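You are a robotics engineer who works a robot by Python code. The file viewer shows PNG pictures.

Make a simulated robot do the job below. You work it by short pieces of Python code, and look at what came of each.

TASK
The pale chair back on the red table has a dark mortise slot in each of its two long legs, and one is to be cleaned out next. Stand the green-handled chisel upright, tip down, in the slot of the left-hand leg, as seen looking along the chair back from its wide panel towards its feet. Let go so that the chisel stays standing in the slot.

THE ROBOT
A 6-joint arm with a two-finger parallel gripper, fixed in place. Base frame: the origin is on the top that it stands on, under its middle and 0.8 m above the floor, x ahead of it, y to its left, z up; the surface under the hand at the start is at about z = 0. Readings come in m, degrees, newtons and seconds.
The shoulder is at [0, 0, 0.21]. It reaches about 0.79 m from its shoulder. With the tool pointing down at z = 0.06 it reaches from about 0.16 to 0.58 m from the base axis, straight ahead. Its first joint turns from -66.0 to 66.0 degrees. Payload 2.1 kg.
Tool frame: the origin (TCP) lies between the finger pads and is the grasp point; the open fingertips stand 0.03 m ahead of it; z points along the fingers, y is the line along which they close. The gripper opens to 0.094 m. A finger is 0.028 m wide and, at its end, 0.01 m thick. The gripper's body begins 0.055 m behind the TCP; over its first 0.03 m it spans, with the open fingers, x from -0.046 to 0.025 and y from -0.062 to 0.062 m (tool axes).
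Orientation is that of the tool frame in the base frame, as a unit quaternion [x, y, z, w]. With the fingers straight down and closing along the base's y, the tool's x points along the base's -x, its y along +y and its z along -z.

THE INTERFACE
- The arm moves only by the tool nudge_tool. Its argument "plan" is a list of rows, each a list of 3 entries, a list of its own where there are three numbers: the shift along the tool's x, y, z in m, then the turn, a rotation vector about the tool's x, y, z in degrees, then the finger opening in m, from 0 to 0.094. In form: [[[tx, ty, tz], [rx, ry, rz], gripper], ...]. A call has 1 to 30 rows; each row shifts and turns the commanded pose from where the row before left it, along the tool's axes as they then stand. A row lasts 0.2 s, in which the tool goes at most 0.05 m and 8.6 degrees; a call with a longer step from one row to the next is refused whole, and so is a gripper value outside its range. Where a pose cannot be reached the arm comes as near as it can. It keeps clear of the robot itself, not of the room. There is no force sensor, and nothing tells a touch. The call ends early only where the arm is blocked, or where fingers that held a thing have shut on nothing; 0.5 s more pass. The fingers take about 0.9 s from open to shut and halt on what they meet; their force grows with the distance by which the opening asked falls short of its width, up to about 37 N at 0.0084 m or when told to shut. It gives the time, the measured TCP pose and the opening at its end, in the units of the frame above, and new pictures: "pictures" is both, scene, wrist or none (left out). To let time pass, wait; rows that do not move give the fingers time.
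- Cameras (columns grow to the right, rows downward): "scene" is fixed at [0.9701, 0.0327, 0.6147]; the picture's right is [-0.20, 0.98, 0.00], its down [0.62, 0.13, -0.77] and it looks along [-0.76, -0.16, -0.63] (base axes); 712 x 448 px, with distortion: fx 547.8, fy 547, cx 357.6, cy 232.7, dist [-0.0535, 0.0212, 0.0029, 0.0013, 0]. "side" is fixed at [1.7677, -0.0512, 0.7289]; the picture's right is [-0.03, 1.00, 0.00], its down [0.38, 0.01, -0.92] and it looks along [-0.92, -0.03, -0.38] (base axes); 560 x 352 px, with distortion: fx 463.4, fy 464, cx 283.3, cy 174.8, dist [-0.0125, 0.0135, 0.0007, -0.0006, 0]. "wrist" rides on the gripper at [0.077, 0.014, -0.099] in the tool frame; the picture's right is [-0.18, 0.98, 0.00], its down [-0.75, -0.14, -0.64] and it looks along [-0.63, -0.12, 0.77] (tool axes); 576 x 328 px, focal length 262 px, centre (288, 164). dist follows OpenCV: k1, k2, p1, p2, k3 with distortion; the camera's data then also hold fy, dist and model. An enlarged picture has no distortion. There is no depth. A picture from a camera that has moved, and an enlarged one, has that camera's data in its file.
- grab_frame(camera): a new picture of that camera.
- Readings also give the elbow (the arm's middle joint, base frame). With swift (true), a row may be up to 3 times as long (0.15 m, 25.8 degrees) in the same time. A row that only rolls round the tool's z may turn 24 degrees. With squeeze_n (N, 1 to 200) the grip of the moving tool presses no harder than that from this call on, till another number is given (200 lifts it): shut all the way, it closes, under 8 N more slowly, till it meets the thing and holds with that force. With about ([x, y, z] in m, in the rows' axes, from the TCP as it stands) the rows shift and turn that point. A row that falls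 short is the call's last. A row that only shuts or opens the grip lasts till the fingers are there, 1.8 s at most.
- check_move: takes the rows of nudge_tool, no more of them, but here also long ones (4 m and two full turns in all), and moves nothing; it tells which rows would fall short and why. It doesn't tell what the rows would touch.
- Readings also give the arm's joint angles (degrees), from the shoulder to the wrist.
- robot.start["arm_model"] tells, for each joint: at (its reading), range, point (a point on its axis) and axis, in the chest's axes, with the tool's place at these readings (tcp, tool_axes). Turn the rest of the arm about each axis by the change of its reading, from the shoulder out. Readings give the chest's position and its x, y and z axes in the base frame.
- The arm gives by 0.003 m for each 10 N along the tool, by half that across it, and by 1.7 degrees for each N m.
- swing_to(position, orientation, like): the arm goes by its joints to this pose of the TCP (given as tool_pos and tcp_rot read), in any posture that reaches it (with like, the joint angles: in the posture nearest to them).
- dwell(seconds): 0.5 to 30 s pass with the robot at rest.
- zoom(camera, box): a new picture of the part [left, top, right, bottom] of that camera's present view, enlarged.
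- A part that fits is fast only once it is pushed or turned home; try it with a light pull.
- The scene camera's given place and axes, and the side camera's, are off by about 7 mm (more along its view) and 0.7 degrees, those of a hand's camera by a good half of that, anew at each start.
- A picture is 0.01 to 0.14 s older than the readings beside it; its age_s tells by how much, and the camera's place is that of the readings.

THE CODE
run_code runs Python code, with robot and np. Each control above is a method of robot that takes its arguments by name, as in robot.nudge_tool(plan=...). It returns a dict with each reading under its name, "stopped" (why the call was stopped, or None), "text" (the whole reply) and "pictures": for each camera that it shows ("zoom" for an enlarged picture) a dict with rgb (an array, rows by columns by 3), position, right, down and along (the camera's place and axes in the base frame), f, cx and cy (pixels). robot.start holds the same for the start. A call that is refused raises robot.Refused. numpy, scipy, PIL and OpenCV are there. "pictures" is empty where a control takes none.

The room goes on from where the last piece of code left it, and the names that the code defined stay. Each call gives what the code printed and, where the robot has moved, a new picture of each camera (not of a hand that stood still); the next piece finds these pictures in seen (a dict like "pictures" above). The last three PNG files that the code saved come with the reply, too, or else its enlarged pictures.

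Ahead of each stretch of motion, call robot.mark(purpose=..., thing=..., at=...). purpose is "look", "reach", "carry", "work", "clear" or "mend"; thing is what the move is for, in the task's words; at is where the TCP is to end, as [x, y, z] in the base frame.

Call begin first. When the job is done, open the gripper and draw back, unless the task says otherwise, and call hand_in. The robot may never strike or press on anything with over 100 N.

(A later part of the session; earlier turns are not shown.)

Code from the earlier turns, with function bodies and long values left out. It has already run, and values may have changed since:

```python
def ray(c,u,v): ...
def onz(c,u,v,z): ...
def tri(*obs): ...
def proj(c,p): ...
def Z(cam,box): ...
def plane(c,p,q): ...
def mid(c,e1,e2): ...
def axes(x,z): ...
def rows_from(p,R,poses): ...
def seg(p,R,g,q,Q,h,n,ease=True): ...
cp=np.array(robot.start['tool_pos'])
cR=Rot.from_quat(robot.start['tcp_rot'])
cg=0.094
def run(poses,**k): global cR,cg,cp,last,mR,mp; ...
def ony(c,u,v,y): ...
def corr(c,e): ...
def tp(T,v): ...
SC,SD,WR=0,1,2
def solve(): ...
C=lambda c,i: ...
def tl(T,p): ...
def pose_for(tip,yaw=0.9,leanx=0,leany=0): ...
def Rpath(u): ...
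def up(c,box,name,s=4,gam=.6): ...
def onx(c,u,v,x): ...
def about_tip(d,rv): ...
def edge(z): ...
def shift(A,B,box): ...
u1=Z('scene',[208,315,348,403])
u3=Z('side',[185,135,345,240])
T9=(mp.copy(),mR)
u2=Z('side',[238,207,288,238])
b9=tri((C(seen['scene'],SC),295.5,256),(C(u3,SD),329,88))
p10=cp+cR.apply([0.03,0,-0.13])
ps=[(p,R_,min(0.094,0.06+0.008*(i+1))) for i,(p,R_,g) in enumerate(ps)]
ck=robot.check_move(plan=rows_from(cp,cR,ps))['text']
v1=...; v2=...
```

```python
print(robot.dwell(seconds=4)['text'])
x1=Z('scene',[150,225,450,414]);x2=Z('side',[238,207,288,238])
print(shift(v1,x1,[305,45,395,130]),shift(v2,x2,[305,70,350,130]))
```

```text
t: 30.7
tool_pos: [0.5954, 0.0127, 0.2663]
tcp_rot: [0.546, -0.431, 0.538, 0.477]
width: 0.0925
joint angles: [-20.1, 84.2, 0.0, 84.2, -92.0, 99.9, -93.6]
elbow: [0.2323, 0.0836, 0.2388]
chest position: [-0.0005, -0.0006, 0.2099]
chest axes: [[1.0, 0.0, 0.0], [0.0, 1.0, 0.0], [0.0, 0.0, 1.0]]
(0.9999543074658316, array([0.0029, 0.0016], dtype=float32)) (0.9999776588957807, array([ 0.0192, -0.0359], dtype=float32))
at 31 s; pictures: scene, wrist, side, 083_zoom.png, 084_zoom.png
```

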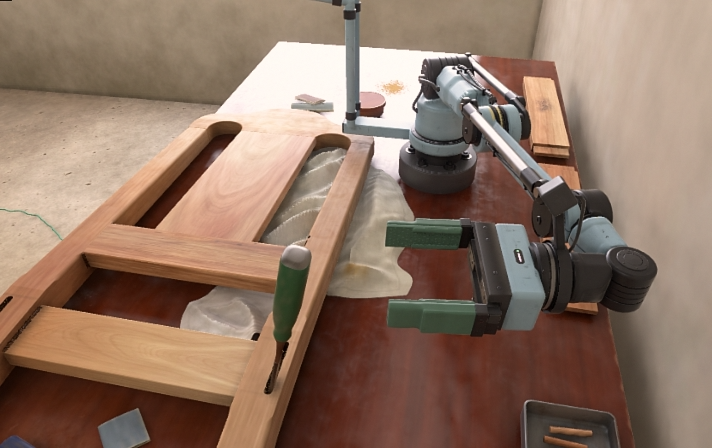

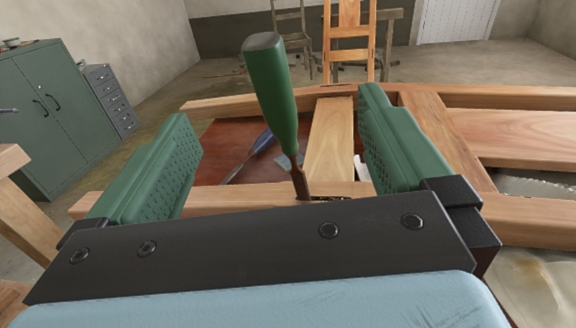

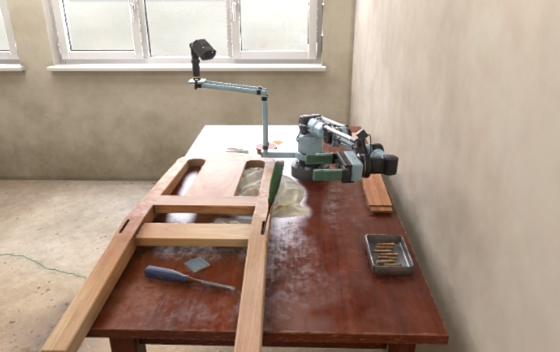

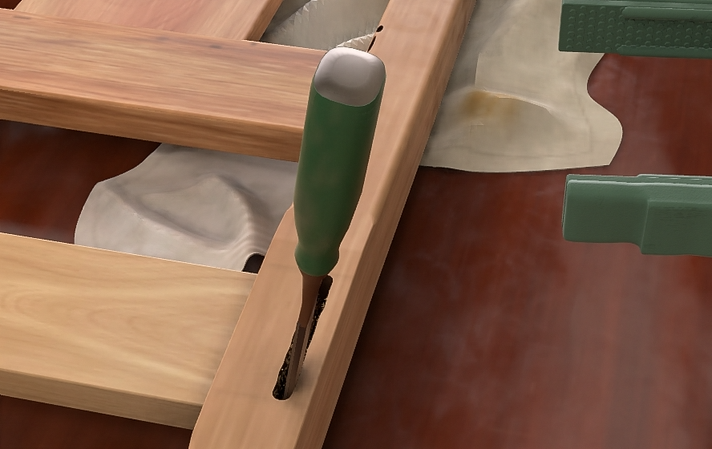

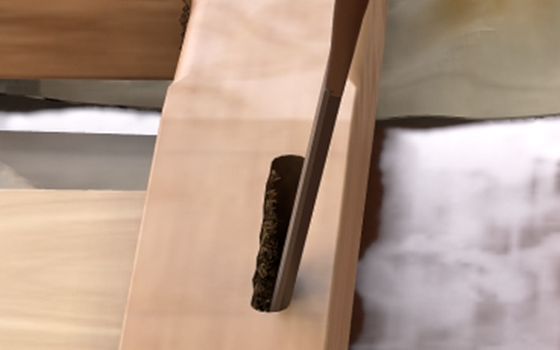

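Request:
hand_in()

```text
Handed in.
```

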